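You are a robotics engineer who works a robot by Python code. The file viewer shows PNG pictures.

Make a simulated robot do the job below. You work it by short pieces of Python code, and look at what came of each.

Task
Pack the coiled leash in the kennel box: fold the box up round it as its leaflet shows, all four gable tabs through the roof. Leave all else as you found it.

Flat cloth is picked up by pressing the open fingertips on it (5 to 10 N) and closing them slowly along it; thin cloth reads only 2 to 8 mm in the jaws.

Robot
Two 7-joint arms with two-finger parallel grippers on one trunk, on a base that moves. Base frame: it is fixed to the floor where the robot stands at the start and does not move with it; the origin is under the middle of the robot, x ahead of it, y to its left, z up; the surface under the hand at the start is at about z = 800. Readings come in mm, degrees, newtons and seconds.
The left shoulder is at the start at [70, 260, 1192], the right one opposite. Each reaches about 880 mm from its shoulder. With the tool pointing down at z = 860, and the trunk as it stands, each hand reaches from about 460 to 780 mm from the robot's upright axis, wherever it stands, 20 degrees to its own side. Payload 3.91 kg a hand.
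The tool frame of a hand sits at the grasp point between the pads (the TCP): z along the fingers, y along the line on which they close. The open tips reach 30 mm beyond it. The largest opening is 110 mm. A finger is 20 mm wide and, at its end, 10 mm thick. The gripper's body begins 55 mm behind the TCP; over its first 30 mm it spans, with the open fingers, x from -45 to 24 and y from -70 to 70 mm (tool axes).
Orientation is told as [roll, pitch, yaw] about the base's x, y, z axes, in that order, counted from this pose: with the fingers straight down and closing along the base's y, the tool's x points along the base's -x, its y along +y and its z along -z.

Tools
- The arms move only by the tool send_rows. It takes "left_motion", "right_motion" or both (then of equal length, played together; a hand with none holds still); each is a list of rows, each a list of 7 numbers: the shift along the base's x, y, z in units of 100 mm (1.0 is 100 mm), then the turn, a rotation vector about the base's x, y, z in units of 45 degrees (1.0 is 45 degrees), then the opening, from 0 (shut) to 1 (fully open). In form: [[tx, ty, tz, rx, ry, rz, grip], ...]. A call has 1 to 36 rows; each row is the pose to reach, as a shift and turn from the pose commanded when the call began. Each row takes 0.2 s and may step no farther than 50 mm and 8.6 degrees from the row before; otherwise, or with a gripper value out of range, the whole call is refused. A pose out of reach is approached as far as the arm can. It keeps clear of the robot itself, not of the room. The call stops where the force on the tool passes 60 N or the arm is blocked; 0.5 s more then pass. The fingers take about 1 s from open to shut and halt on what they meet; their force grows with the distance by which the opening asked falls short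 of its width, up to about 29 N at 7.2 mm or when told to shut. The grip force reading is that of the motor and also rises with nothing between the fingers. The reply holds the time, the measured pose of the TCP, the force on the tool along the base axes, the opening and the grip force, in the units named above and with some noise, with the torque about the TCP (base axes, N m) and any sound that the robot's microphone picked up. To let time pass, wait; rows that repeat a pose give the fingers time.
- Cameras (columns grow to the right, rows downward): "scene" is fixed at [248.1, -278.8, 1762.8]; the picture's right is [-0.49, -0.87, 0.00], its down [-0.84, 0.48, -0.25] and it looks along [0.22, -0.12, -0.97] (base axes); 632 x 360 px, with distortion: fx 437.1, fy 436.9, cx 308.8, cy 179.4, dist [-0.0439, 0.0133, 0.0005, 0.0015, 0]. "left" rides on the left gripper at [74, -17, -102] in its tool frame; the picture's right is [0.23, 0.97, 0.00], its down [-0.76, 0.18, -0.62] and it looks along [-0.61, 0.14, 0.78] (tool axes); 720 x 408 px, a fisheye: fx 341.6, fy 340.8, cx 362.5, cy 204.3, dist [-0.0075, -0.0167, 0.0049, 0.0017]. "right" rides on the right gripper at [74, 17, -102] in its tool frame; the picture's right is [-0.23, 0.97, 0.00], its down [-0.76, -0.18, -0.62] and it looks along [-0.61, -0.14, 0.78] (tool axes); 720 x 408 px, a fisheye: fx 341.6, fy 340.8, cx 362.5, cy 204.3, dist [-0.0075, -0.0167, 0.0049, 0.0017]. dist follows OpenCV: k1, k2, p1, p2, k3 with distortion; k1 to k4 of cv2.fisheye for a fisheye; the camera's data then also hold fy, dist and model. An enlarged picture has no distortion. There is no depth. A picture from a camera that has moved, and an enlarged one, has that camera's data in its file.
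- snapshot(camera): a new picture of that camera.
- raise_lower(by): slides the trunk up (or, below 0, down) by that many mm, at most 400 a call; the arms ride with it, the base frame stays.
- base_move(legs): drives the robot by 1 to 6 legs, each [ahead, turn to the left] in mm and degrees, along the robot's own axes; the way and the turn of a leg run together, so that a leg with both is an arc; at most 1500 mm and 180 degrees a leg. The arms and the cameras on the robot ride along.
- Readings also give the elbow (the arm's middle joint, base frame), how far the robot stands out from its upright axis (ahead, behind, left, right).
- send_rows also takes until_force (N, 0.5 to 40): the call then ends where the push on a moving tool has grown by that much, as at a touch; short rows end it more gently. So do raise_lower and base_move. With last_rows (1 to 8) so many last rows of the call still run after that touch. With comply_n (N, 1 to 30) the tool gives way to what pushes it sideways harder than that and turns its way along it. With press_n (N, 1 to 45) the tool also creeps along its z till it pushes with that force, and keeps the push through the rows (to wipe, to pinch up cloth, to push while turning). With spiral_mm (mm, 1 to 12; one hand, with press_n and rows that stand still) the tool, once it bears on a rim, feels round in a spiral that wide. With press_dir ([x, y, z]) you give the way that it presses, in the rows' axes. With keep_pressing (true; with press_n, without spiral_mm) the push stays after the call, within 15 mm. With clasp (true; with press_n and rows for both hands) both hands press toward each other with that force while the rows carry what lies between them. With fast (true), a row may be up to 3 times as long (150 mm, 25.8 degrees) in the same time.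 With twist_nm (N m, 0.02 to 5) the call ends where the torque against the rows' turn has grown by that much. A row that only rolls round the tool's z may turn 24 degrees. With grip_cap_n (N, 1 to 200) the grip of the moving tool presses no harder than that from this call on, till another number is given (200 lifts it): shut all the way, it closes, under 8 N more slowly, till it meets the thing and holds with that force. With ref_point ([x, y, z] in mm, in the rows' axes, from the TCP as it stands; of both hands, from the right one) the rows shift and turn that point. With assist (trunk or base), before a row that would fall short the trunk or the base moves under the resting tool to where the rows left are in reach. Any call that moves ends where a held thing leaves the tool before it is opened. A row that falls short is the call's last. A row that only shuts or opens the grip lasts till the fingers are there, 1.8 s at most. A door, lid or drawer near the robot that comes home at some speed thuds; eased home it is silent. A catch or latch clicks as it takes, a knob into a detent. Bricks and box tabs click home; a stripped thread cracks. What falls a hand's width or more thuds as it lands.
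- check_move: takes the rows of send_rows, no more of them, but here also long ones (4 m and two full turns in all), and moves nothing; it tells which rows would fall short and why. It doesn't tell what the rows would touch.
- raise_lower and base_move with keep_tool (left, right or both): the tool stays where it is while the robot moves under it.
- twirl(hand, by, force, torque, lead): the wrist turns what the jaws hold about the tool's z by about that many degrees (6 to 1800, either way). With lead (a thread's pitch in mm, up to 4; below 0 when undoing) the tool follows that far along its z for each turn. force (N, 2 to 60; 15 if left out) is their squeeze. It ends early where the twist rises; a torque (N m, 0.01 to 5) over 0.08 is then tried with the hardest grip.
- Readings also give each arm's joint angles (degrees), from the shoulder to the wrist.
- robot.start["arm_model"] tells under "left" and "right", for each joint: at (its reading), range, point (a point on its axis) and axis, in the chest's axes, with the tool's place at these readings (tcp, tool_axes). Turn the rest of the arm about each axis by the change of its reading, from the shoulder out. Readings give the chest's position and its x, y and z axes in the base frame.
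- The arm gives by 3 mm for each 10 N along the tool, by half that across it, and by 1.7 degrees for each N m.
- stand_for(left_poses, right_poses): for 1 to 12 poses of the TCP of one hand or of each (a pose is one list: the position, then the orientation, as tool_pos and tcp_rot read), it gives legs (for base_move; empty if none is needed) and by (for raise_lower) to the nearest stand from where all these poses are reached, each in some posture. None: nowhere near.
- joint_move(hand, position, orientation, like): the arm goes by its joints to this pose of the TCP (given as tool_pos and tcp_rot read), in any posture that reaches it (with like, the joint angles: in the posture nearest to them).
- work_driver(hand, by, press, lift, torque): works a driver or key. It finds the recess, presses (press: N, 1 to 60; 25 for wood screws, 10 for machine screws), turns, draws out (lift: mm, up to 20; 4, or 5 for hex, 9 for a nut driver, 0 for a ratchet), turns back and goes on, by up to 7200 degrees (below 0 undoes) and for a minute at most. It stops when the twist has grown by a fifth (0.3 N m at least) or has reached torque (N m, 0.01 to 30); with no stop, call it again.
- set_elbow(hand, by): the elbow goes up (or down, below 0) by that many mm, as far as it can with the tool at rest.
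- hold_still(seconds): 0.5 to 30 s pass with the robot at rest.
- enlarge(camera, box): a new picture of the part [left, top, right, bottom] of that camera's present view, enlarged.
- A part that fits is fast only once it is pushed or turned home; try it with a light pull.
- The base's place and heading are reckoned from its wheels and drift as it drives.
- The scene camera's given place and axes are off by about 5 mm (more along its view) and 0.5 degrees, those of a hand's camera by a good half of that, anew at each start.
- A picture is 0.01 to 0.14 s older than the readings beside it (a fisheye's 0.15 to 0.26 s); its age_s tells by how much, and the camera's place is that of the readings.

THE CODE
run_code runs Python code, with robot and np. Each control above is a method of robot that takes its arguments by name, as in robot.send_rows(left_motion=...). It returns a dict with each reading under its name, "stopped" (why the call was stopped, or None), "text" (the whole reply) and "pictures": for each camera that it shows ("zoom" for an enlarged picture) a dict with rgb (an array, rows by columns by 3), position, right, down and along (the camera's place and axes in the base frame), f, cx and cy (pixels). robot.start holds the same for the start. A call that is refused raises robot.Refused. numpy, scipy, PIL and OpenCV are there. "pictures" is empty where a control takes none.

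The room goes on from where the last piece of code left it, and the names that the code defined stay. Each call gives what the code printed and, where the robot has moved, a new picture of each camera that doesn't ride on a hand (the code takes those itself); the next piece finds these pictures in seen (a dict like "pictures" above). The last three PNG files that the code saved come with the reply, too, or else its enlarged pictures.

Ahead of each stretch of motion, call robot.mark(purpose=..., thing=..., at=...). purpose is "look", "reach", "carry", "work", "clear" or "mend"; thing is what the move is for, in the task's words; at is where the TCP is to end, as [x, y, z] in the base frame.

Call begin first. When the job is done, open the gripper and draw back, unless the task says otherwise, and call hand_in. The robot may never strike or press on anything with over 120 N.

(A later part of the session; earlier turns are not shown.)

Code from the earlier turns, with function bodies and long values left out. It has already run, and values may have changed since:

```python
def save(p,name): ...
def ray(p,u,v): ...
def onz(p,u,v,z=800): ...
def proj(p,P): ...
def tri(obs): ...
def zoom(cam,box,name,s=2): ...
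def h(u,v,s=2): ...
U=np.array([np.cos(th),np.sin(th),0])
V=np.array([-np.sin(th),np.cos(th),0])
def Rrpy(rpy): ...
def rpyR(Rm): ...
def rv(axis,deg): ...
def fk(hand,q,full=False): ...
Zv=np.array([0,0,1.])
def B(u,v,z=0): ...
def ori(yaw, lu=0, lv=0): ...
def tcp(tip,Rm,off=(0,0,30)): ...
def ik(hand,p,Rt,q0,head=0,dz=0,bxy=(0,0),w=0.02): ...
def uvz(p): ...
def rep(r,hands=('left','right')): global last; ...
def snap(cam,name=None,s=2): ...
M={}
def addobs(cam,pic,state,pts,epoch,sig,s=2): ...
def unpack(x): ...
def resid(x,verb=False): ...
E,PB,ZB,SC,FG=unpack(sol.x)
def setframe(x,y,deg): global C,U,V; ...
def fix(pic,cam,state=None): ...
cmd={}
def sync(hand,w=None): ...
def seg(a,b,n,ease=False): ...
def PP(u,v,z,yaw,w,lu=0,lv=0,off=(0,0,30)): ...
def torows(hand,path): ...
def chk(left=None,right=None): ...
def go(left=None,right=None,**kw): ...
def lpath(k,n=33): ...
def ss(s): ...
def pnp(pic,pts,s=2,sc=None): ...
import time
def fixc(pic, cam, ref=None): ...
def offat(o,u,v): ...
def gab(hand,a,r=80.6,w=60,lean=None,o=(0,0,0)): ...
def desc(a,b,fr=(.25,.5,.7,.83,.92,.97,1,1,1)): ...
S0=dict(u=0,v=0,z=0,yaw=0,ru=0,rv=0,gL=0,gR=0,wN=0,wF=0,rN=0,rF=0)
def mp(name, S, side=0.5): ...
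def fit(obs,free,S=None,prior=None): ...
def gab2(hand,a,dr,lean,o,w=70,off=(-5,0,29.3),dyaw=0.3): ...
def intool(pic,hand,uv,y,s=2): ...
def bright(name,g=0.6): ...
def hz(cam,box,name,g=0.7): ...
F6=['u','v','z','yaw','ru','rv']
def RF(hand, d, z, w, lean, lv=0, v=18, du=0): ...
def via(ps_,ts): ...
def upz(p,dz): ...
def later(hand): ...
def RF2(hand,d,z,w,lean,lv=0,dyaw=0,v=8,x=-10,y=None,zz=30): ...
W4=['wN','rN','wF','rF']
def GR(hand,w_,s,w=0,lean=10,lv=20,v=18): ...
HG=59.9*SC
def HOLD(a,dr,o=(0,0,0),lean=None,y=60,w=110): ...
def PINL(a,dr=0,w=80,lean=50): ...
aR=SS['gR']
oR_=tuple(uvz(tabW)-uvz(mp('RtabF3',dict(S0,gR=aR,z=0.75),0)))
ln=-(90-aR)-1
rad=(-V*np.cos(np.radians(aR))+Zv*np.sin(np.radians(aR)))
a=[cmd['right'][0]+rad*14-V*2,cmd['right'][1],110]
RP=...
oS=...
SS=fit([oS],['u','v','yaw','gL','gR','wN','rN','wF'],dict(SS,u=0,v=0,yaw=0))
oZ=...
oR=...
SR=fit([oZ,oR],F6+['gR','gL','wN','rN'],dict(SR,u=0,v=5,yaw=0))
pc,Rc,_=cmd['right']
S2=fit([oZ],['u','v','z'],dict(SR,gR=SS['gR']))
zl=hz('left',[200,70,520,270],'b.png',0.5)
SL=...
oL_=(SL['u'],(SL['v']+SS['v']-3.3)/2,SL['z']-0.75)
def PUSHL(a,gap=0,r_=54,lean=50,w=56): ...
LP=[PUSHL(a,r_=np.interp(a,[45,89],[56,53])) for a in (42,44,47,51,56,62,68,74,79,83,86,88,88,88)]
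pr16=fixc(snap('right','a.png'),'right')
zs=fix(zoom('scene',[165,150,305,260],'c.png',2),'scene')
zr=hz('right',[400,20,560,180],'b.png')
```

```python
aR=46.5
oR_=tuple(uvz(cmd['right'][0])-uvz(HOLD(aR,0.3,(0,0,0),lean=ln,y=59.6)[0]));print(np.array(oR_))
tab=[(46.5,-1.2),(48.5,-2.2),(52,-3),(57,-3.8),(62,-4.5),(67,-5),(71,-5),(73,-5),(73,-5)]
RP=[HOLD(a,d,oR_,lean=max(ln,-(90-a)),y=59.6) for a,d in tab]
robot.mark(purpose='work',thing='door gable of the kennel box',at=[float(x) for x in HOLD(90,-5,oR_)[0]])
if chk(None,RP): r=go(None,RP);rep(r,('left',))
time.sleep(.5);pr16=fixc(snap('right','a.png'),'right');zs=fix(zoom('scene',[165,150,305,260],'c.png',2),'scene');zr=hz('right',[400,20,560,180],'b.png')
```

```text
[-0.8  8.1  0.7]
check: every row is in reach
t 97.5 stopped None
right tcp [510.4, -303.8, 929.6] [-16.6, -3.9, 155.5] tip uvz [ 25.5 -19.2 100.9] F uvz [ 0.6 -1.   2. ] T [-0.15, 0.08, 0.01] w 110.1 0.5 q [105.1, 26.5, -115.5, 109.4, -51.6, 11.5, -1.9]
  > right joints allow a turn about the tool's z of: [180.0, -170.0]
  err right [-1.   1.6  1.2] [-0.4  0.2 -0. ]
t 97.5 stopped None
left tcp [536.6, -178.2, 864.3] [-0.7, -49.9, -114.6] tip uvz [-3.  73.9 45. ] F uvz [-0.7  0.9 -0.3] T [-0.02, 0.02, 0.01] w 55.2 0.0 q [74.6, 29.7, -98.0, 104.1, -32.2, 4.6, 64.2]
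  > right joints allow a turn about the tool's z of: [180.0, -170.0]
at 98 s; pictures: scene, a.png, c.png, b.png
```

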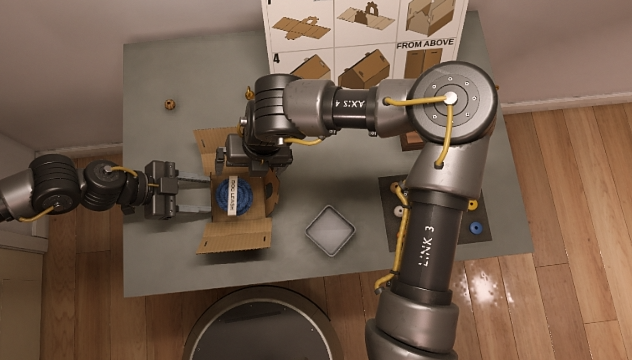

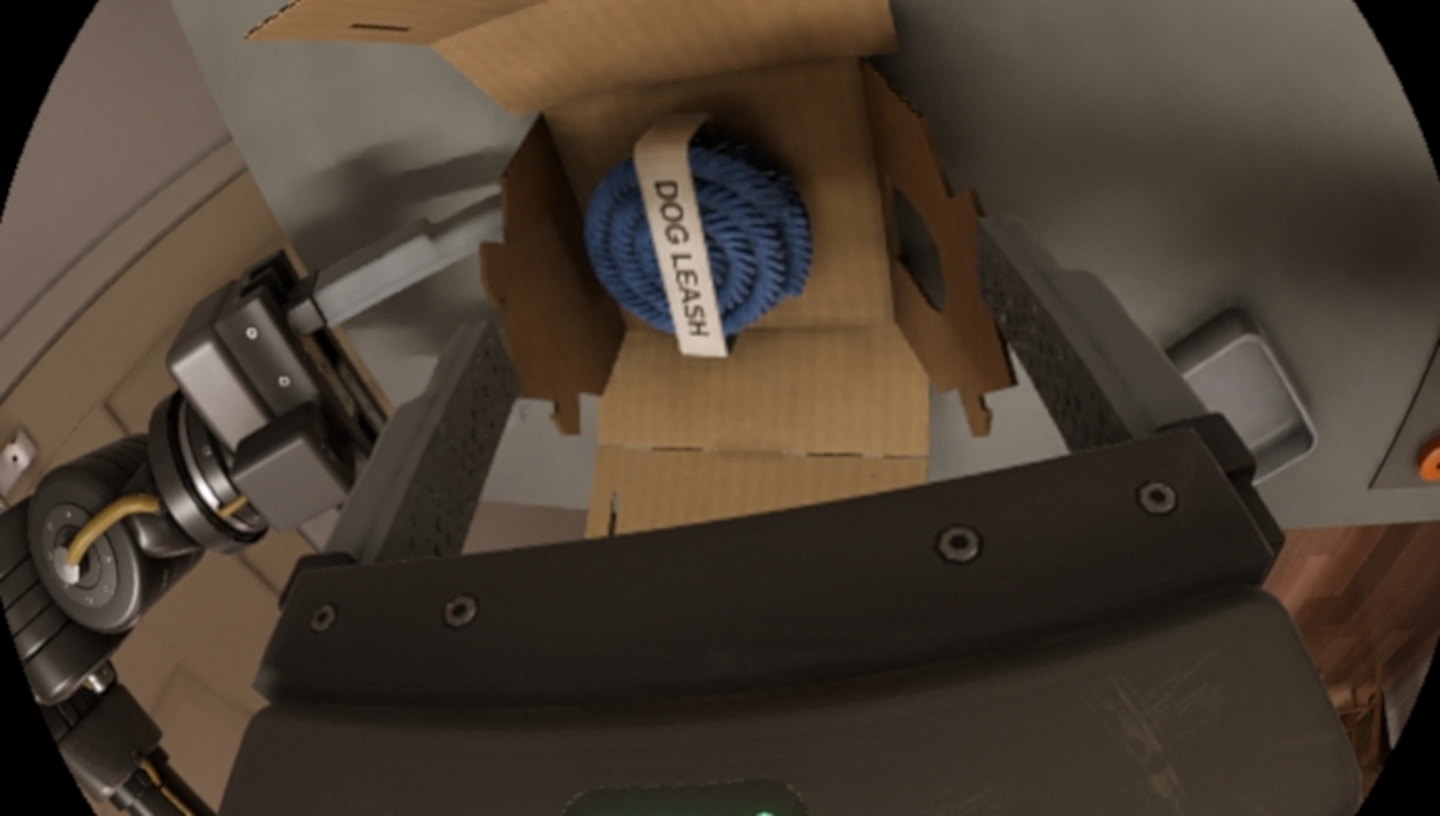

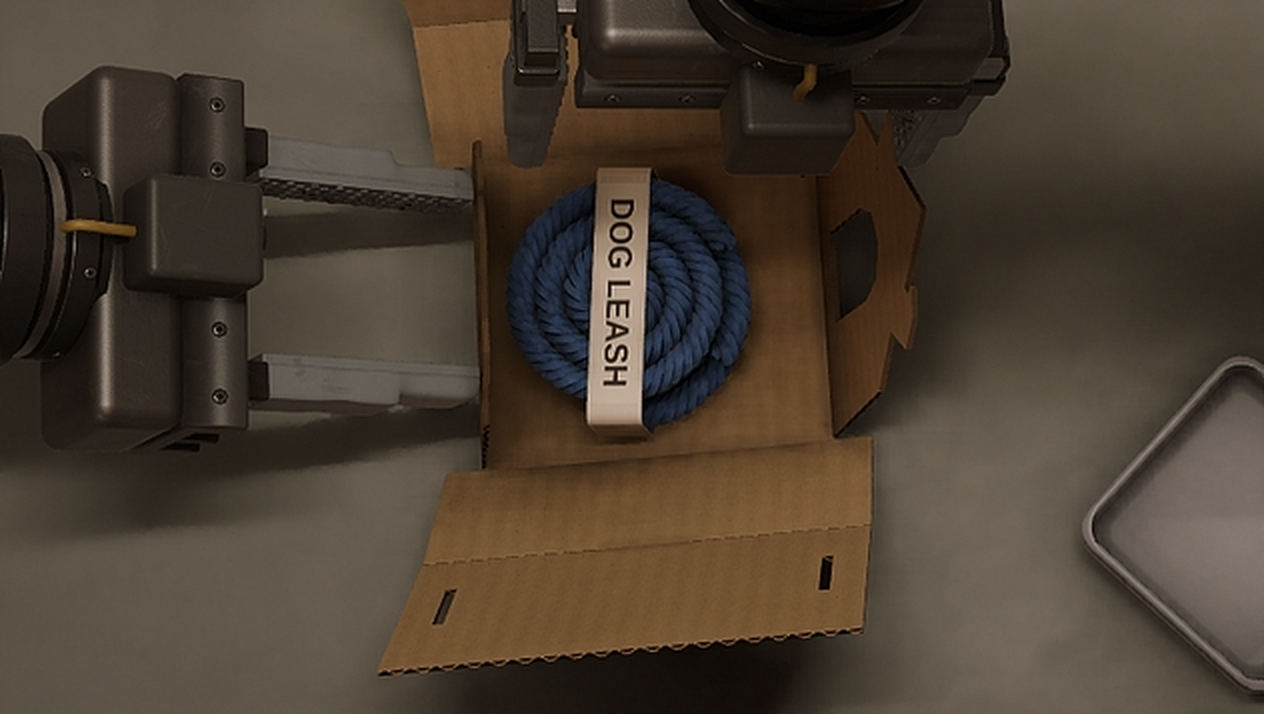

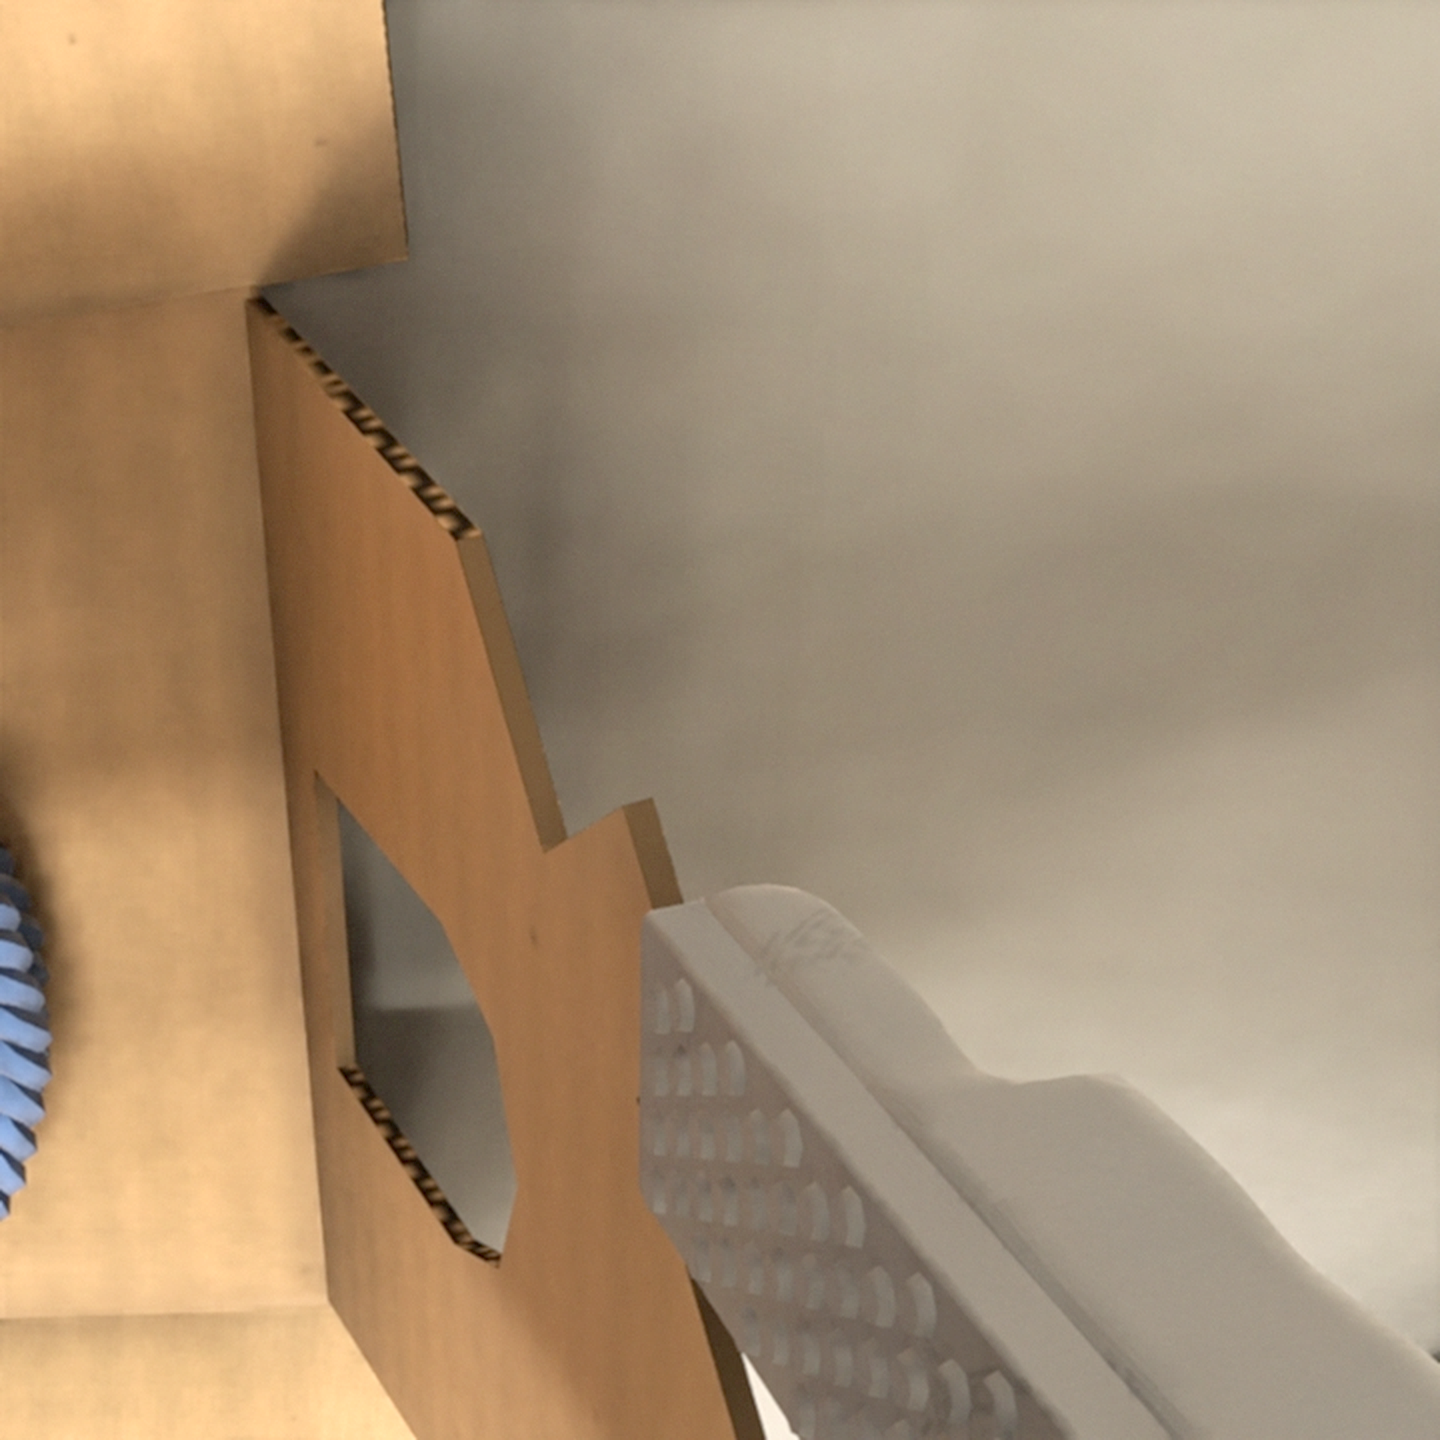

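```python
oS=(zs,{'RwallNR':(871,437),'NcutR':(871,524),'NcutL':(423,565),'LwallNL':(443,476),'NroofL':(379,668),'NroofR':(863,626),'Rapex':(921,208),'RshN':(880,391),'FcutL':(413,26),'RtabF1':(861,114),'RtabF0':(876,147)})
SS=fit([oS],['u','v','yaw','gR','wN','rN','wF'],dict(SS,v=18,gR=67))
oZ=(zr,{'RwallFR':(405,258),'RshF':(455,543),'RshF-':(482,533),'RtabF0':(542,853),'RtabF1':(621,807),'RtabF1-':(652,798),'RdoorF':(315,769),'RdoorN':(338,1069),'RdoorT':(517,1188)})
oR=(pr16,{'LtabF1':(485,243),'LtabF0':(505,243),'LshF':(503,181),'NcutL':(596,446),'NcutR':(928,458),'RshN':(938,393),'RtabN1':(975,436),'LtabN1':(580,433),'LshN':(602,394),'LtabN0':(579,393),'Rapex':(1010,386),'FcutL':(431,45),'FroofL':(247,39)})
SR=fit([oZ,oR],F6+['gR','gL','wN','wF','rF'],dict(SR,v=19,gR=67,gL=100));pc,Rc,_=cmd['right'];print([Rc.T@(mp(k,SR,0)-pc) for k in ('RtabF3','LtabF3')])
S2=fit([oZ],['u','v','z'],dict(SR,gR=SS['gR']));print([Rc.T@(mp(k,S2,0)-pc) for k in ('RtabF3','RtabF2')])
dvs=SS['v']-7.95;dus=SS['u']+1.87
pL=B(oL_[0]+dus,oL_[1]+dvs,oL_[2])
c_=B(SS['u']+0.8,SS['v']-1.6);setframe(c_[0],c_[1],np.degrees(np.arctan2(U[1],U[0]))+SS['yaw'])
oL_=tuple(uvz(pL));aR=(SS['gR']+SR['gR'])/2
oR_=tuple(uvz(cmd['right'][0])-uvz(HOLD(aR,-1,(0,0,0),lean=-17,y=59.6)[0]));print(np.array(oL_),np.array(oR_),aR)
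def PUSHL(a,gap=0,r_=53,lean=50,w=56):
    c,s=np.cos(np.radians(a)),np.sin(np.radians(a));n=0.75+gap
    return PP(oL_[0],oL_[1]+HG+r_*c+n*s,oL_[2]+r_*s-n*c,270,w,0,lean,off=(-10,0,30))
print(uvz(cmd['left'][0]),[uvz(PUSHL(a)[0]) for a in (100,90)])
```

```text
{'u': -3.57, 'v': 19.76, 'yaw': 1.05, 'gR': 68.46, 'wN': 48.45, 'rN': 10.17, 'wF': 26.24} rms 2.32 worst RtabF1 6.31
{'u': -2.25, 'v': 20.0, 'z': -3.08, 'yaw': 0.57, 'ru': 0.22, 'rv': -0.09, 'gR': 67.37, 'gL': 101.75, 'wN': 49.56, 'wF': 35.08, 'rF': 31.39} rms 0.59 worst LtabF0 1.21
[array([-6.2, 58.7, 33.6]), array([ -5.1, -73.7,  68.2])]
{'u': -0.5, 'v': 18.9, 'z': 0.4} rms 0.54 worst RwallFR 0.8
[array([-4.7, 57. , 29.6]), array([ 4.6, 56.8, 30.2])]
[-0.9 -1.2 -1.8] [ 1.1 -2.  -0.5] 67.91127927946201
[ 2.2 79.1 62.8] [array([-0.9, 79.9, 62.1]), array([-0.9, 89.1, 62.8])]
at 98 s; pictures: none, as the robot has not moved
```

```python
del oS[1]['RtabF1']
SS=fit([oS],['u','v','yaw','gR','wN','rN','wF'],dict(SS,u=0,v=0,yaw=0,wF=38))
c_=B(SS['u']+0.8,SS['v']-1.6);setframe(c_[0],c_[1],np.degrees(np.arctan2(U[1],U[0]))+SS['yaw'])
aR=(SS['gR']+SR['gR'])/2
oR_=tuple(uvz(cmd['right'][0])-uvz(HOLD(aR,-1,(0,0,0),lean=-17,y=58.4)[0]))
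oL_=(0,0,-1.8);d_=uvz(cmd['left'][0])-uvz(PUSHL(100.5,r_=53.8)[0]);print(d_);oL_=(d_[0],d_[1],-1.8);print(np.array(oL_),np.array(oR_),aR)
fr_=[.06,.2,.38,.56,.72,.85,.94,1,1,1]
RP=[HOLD(aR+(90-aR)*f,-1-2*f,oR_,lean=-17+13*f,y=58.4) for f in fr_]
LP=[PUSHL(100.5-10.5*f,r_=53.8) for f in fr_]
if chk(LP,RP): r=go(LP,RP)
time.sleep(.5);pr16=fixc(snap('right','a.png'),'right');zs=fix(zoom('scene',[185,160,285,225],'c.png',2),'scene');bright('c.png');zr=hz('right',[200,40,540,240],'b.png')
```

```text
{'u': -0.22, 'v': 1.17, 'yaw': -0.3, 'gR': 67.12, 'wN': 47.74, 'rN': 10.87, 'wF': 31.94} rms 0.63 worst LwallNL 1.12
[ 1.2 -0.9 -0.1]
[ 1.2 -0.9 -1.8] [0.8 0.8 0.3] 67.24234449523331
check: every row is in reach
t 99.6 stopped None
left tcp [541.0, -170.5, 865.3] [0.1, -50.0, -114.7] tip uvz [ 1.1 65.  46. ] F uvz [-0.  -0.2 -0.5] T [-0.02, -0.01, 0.02] w 55.2 0.1 q [74.6, 31.2, -97.9, 105.0, -32.1, 4.3, 63.7]
right tcp [529.8, -264.3, 924.7] [-3.4, -3.9, 155.2] tip uvz [28.2 -0.1 94.8] F uvz [-0.3 -1.2  6.2] T [-0.3, 0.16, 0.0] w 110.0 0.1 q [106.4, 10.6, -116.6, 100.9, -60.3, 15.3, 4.1]
  > left joints allow a turn about the tool's z of: [250.0, -110.0]
  > right joints allow a turn about the tool's z of: [170.0, -180.0]
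  err left [-0.8 -1.2  1.7] [-0.  -0.1  0.2]
  err right [0.  1.5 3.1] [-0.6  0.2 -0.2]
at 100 s; pictures: scene, a.png, c.png, b.png
```

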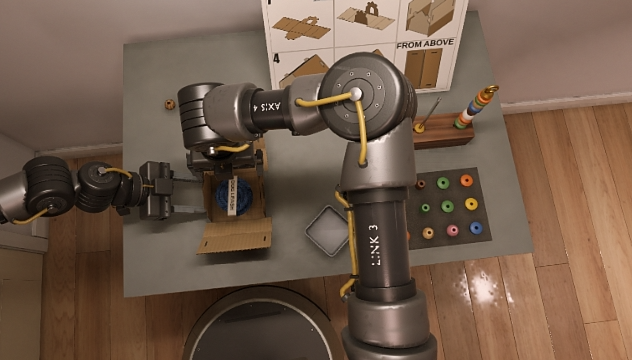

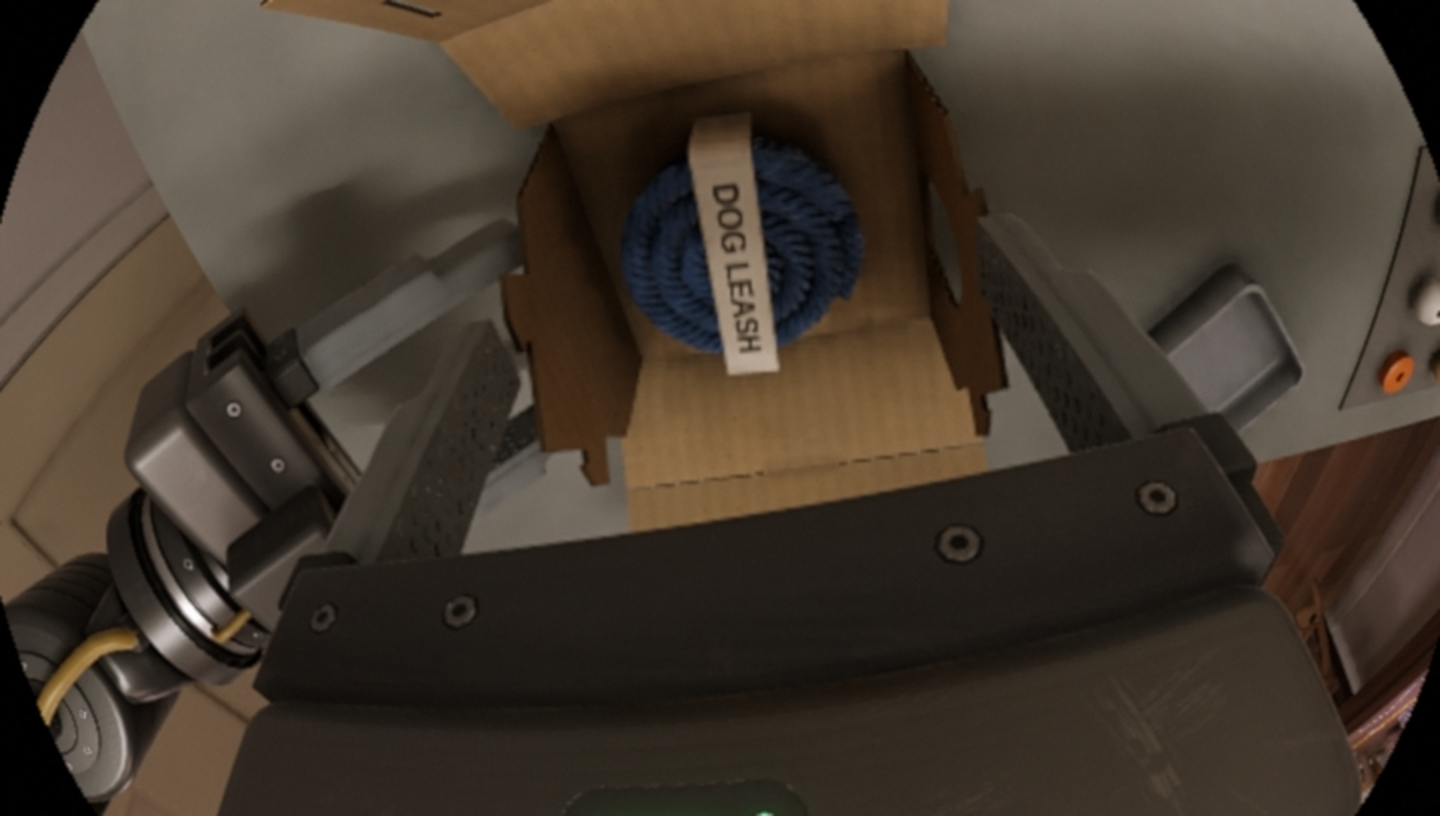

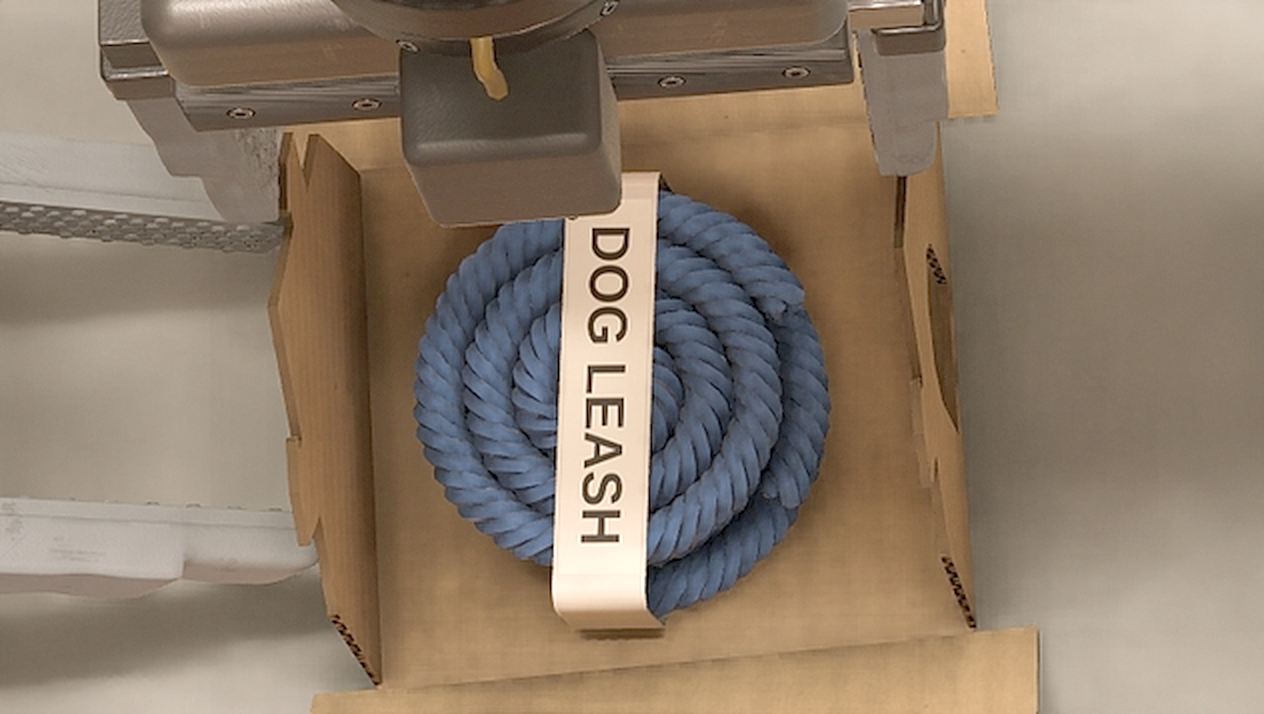

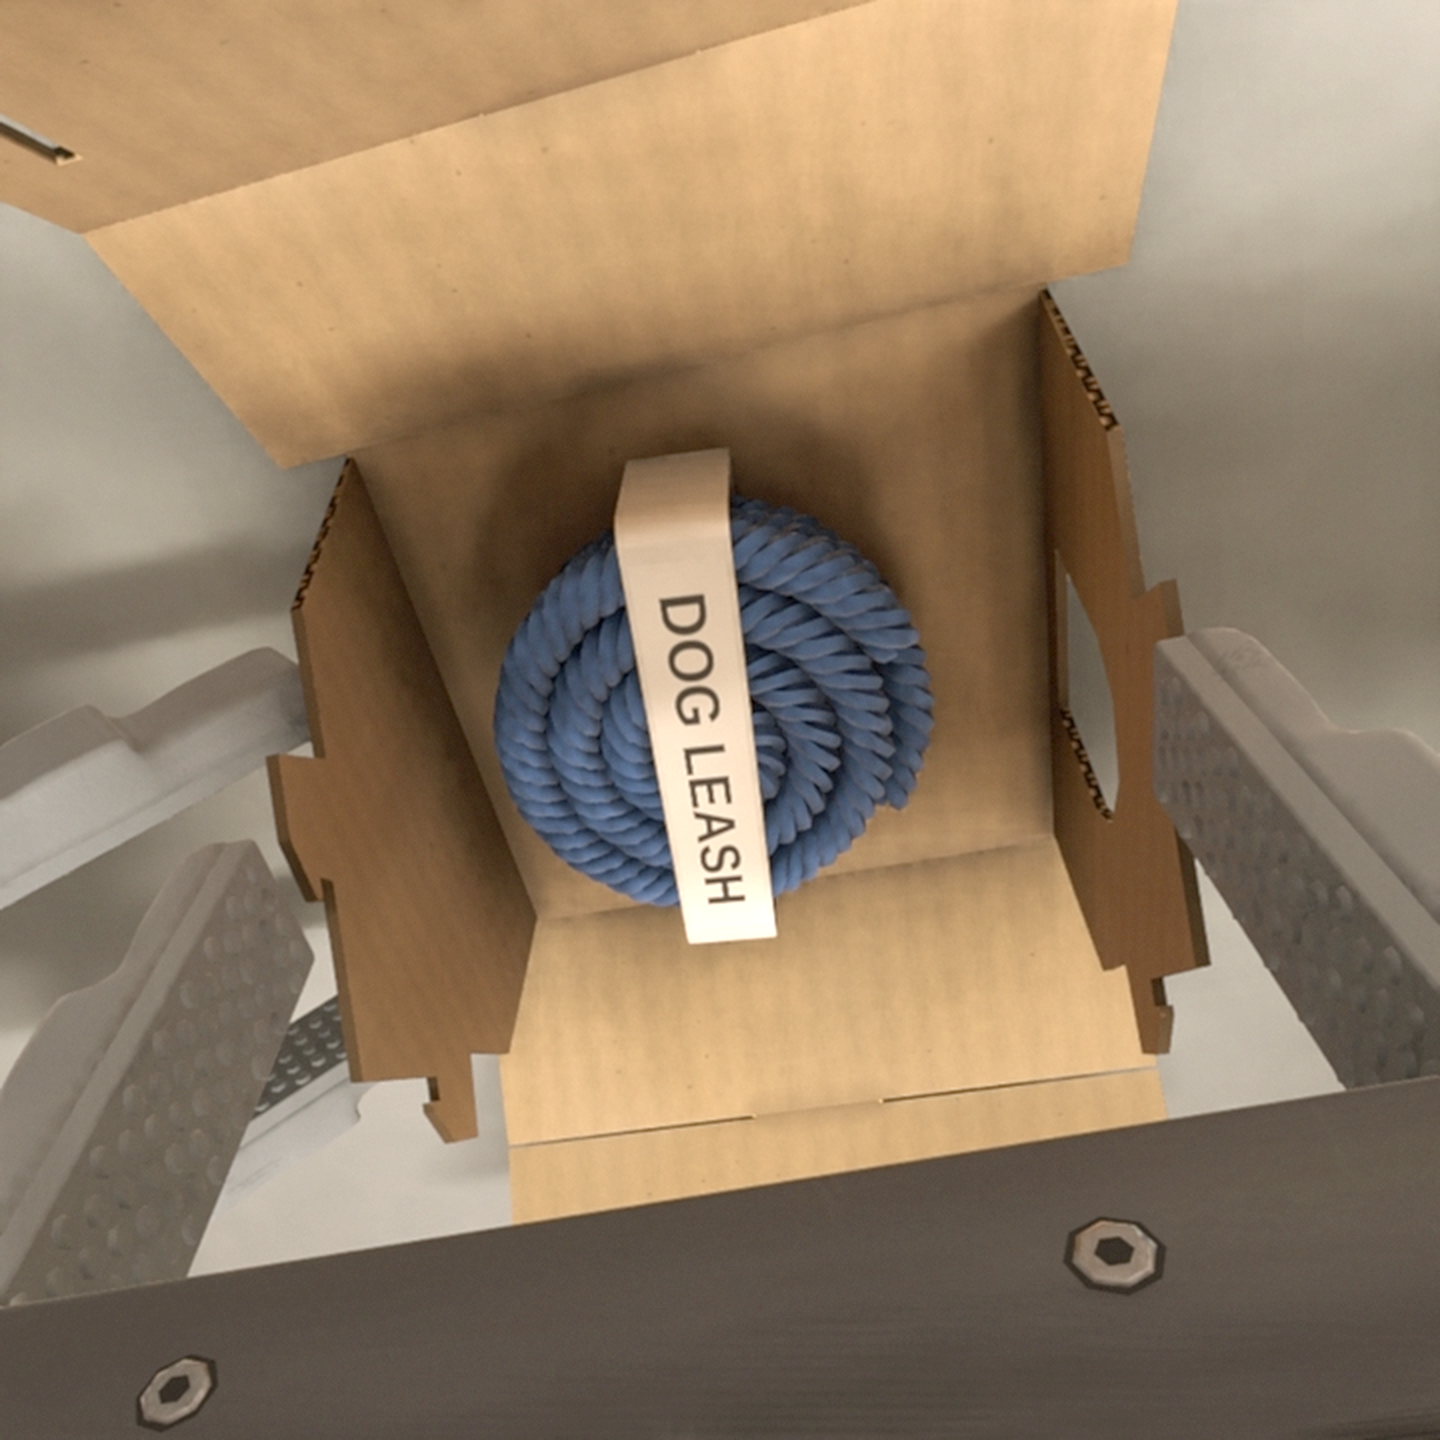

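```python
ptr=dict(FcutL=(86,234), LwallFL=(284,468), RwallFR=(1129,264), LshF=(302,608), LtabF0=(325,756), LtabF1=(279,756), LtabF6=(333,879), Lapex=(361,1080), LtabN1=(476,1137), LtabN0=(471,1054), LshN=(508,1052), NcutL=(509,1146), NcutL1=(753,1117), NcutR1=(883,1101), NcutR=(1157,1068), RshF=(1107,430), RtabF1=(1162,582), Rapex=(1196,967), RshN=(1104,970), RtabN1=(1143,1053))
ptr.update({'LtabF1-':(266,758),'Lapex-':(351,1081),'RtabF1-':(1175,579),'Rapex-':(1210,964)})
Sx=dict(S0,gL=90,gR=90,wN=47,rN=12,wF=35,rF=32)
S1=fit([(zr,ptr)],F6+['gL','gR']+W4,Sx)
S1=fit([(zr,ptr)],['u','v','z','yaw','gL','gR']+W4,Sx)
pts=dict(RwallNR=(1037,629), LwallNL=(315,696), RwallFR=(996,115), LshF=(317,135), LtabF1=(291,133), Lapex=(277,307), RshN=(946,558), Rapex=(899,246))
S2=fit([(zs,pts)],['u','v','yaw','gL','gR','wN','wF'],Sx)
print(M.keys())
print({k:np.array(M[k])*SC for k in M if k.startswith('LtabF') or k.startswith('NslotL') or k.startswith('Ncut') or k.startswith('Nroof')})
pr=snap('right','r.png');pl=snap('left','l.png');ps=snap('scene','s.png')
```

```text
{'u': 0.38, 'v': 0.95, 'z': -4.32, 'yaw': -0.09, 'ru': 0.66, 'rv': -0.03, 'gL': 92.36, 'gR': 90.41, 'wN': 46.88, 'rN': 12.0, 'wF': 36.08, 'rF': 32.0} rms 0.34 worst LtabN0 0.72
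{'u': 0.27, 'v': 1.0, 'z': -4.38, 'yaw': 0.22, 'gL': 92.81, 'gR': 89.79, 'wN': 47.45, 'rN': 12.0, 'wF': 35.26, 'rF': 32.0} rms 0.42 worst LtabN0 0.92
{'u': -0.07, 'v': 1.8, 'yaw': 0.24, 'gL': 92.85, 'gR': 89.49, 'wN': -30.41, 'wF': 83.01} rms 0.32 worst Rapex 0.5
dict_keys(['LbaseNL', 'LshN', 'LwallNL', 'LtabN0', 'LtabN1', 'LtabN2', 'LtabN3', 'LtabN4', 'LtabN5', 'LtabN6', 'NroofL', 'NcutL', 'NcutL1', 'LbaseFL', 'LshF', 'LwallFL', 'LtabF0', 'LtabF1', 'LtabF2', 'LtabF3', 'LtabF4', 'LtabF5', 'LtabF6', 'FroofL', 'FcutL', 'FcutL1', 'Lapex', 'RbaseNR', 'RshN', 'RwallNR', 'RtabN0', 'RtabN1', 'RtabN2', 'RtabN3', 'RtabN4', 'RtabN5', 'RtabN6', 'NroofR', 'NcutR', 'NcutR1', 'RbaseFR', 'RshF', 'RwallFR', 'RtabF0', 'RtabF1', 'RtabF2', 'RtabF3', 'RtabF4', 'RtabF5', 'RtabF6', 'FroofR', 'FcutR', 'FcutR1', 'Rapex', 'RdoorN', 'RdoorF', 'RdoorT', 'NslotLoo', 'NslotLoi', 'NslotLio', 'NslotLii', 'NslotRoo', 'NslotRoi', 'NslotRio', 'NslotRii', 'FslotLoo', 'FslotLoi', 'FslotLio', 'FslotLii', 'FslotRoo', 'FslotRoi', 'FslotRio', 'FslotRii'])
{'NroofL': array([-182.8,   73. ]), 'NcutL': array([-107.6,   73. ]), 'NcutL1': array([-107.6,   14.5]), 'LtabF0': array([ 31.3, 128. ]), 'LtabF1': array([ 40. , 141.1]), 'LtabF2': array([ 31.4, 149.7]), 'LtabF3': array([ 22.2, 150.9]), 'LtabF4': array([ 21. , 149.7]), 'LtabF5': array([ 23.3, 147.3]), 'LtabF6': array([ 20.6, 144.7]), 'NroofR': array([-182.8,  -73. ]), 'NcutR': array([-107.6,  -73. ]), 'NcutR1': array([-107.6,  -14.5]), 'NslotLoo': array([-154.2,   61.9]), 'NslotLoi': array([-154.2,   58.3]), 'NslotLio': array([-128.7,   61.9]), 'NslotLii': array([-128.7,   58.3])}
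at 100 s; pictures: r.png, l.png, s.png
```

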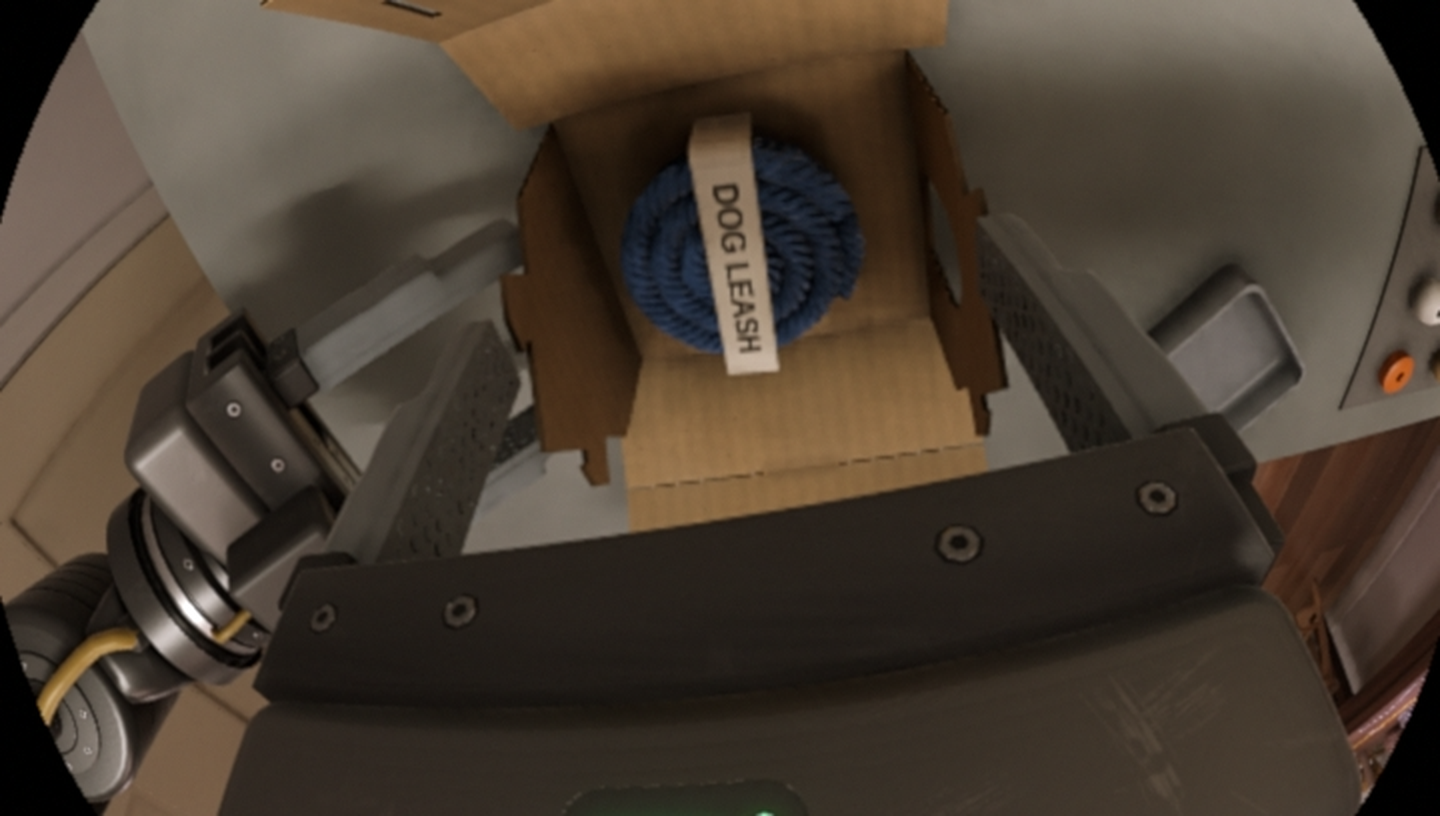

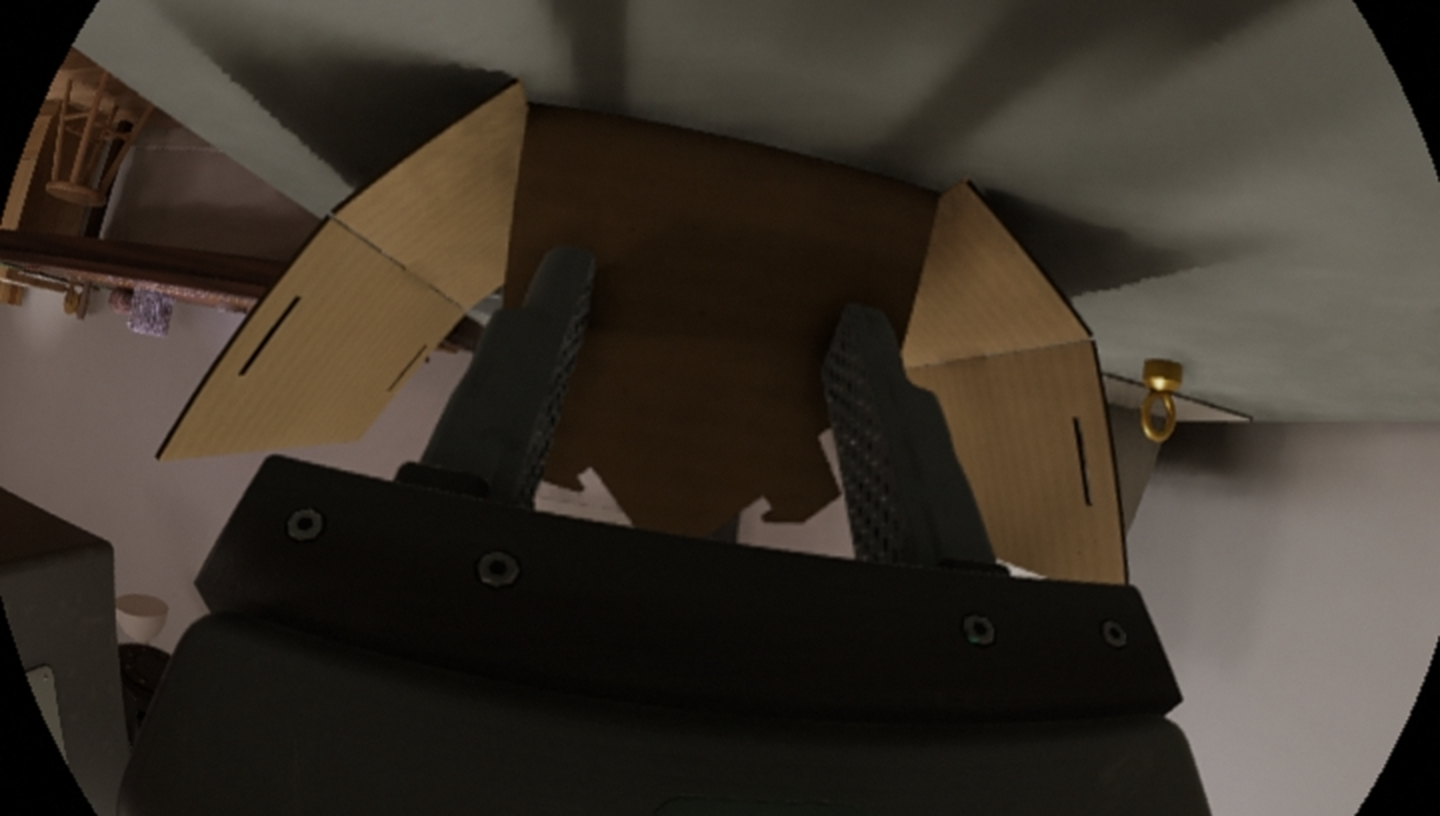

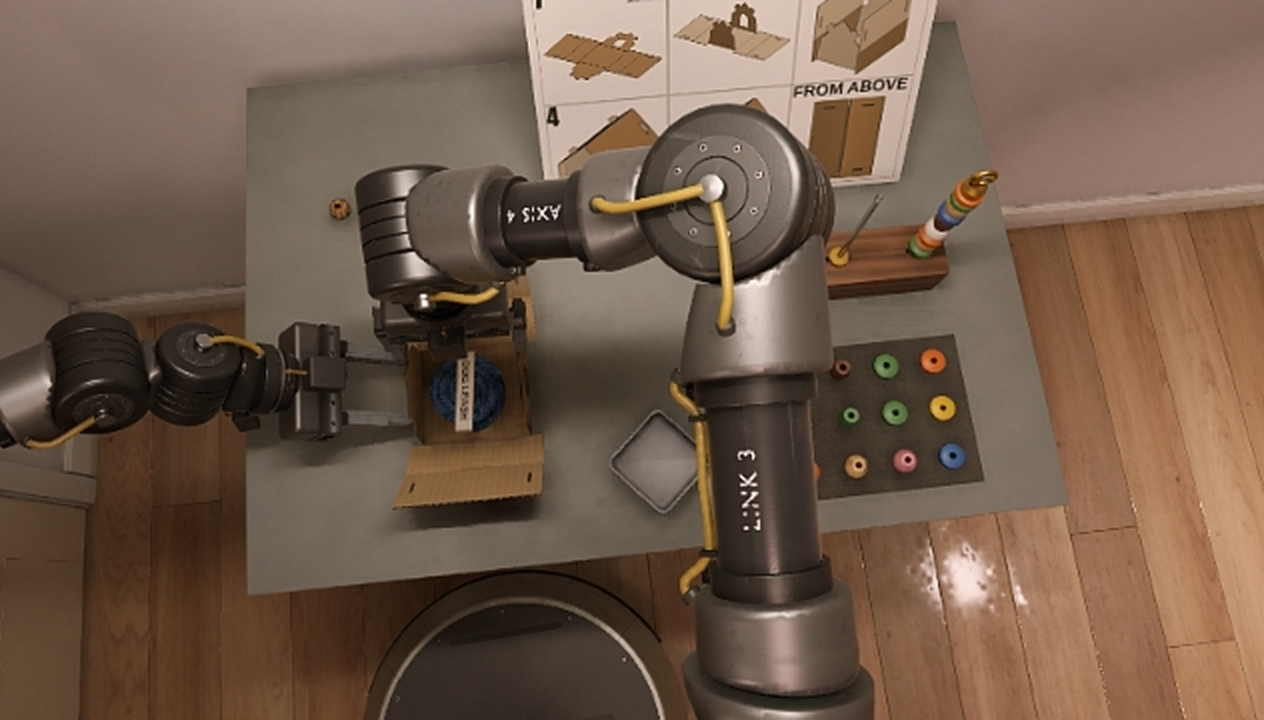

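```python
oL_=np.array(oL_,float)+[0,2.6,0]
print(oL_,oR_)
pL=PUSHL(90,r_=53.8);pR=HOLD(90,-3,oR_,lean=-2,y=58.4)
robot.mark(purpose='work',thing='kennel box gables',at=list(map(float,pR[0])))
r=go(left=seg(cmd['left'],pL,3),right=seg(cmd['right'],pR,3))
import time;time.sleep(0.5)
zr=hz('right',[200,40,540,240],'zr.png')
zl=hz('left',[300,190,480,290],'zl.png')
```

```text
[ 1.2  1.7 -1.8] (np.float64(0.7527474523028594), np.float64(0.7594266389086926), np.float64(0.27511869927536736))
t 100.8 stopped None
left tcp [543.0, -167.5, 865.4] [0.1, -49.9, -114.9] tip uvz [ 1.5 68.6 46.1] F uvz [-0.1  0.2 -0.2] T [0.03, 0.02, 0.01] w 55.2 0.1 q [74.5, 31.6, -97.9, 105.0, -32.1, 4.6, 63.4]
right tcp [530.3, -265.2, 923.0] [-1.5, -3.9, 154.9] tip uvz [29.  -1.7 93.1] F uvz [-0.4 -0.5  6.8] T [-0.33, 0.19, -0.01] w 110.0 0.0 q [106.5, 9.0, -117.1, 99.8, -61.6, 15.9, 4.4]
  > left joints allow a turn about the tool's z of: [250.0, -110.0]
  > right joints allow a turn about the tool's z of: [170.0, -180.0]
  err left [ 0.1 -0.5  1.8] [ 0.1 -0.1  0. ]
  err right [ 0.  -0.5  3.4] [-0.5  0.1 -0.3]
at 101 s; pictures: scene, zr.png, zl.png
```

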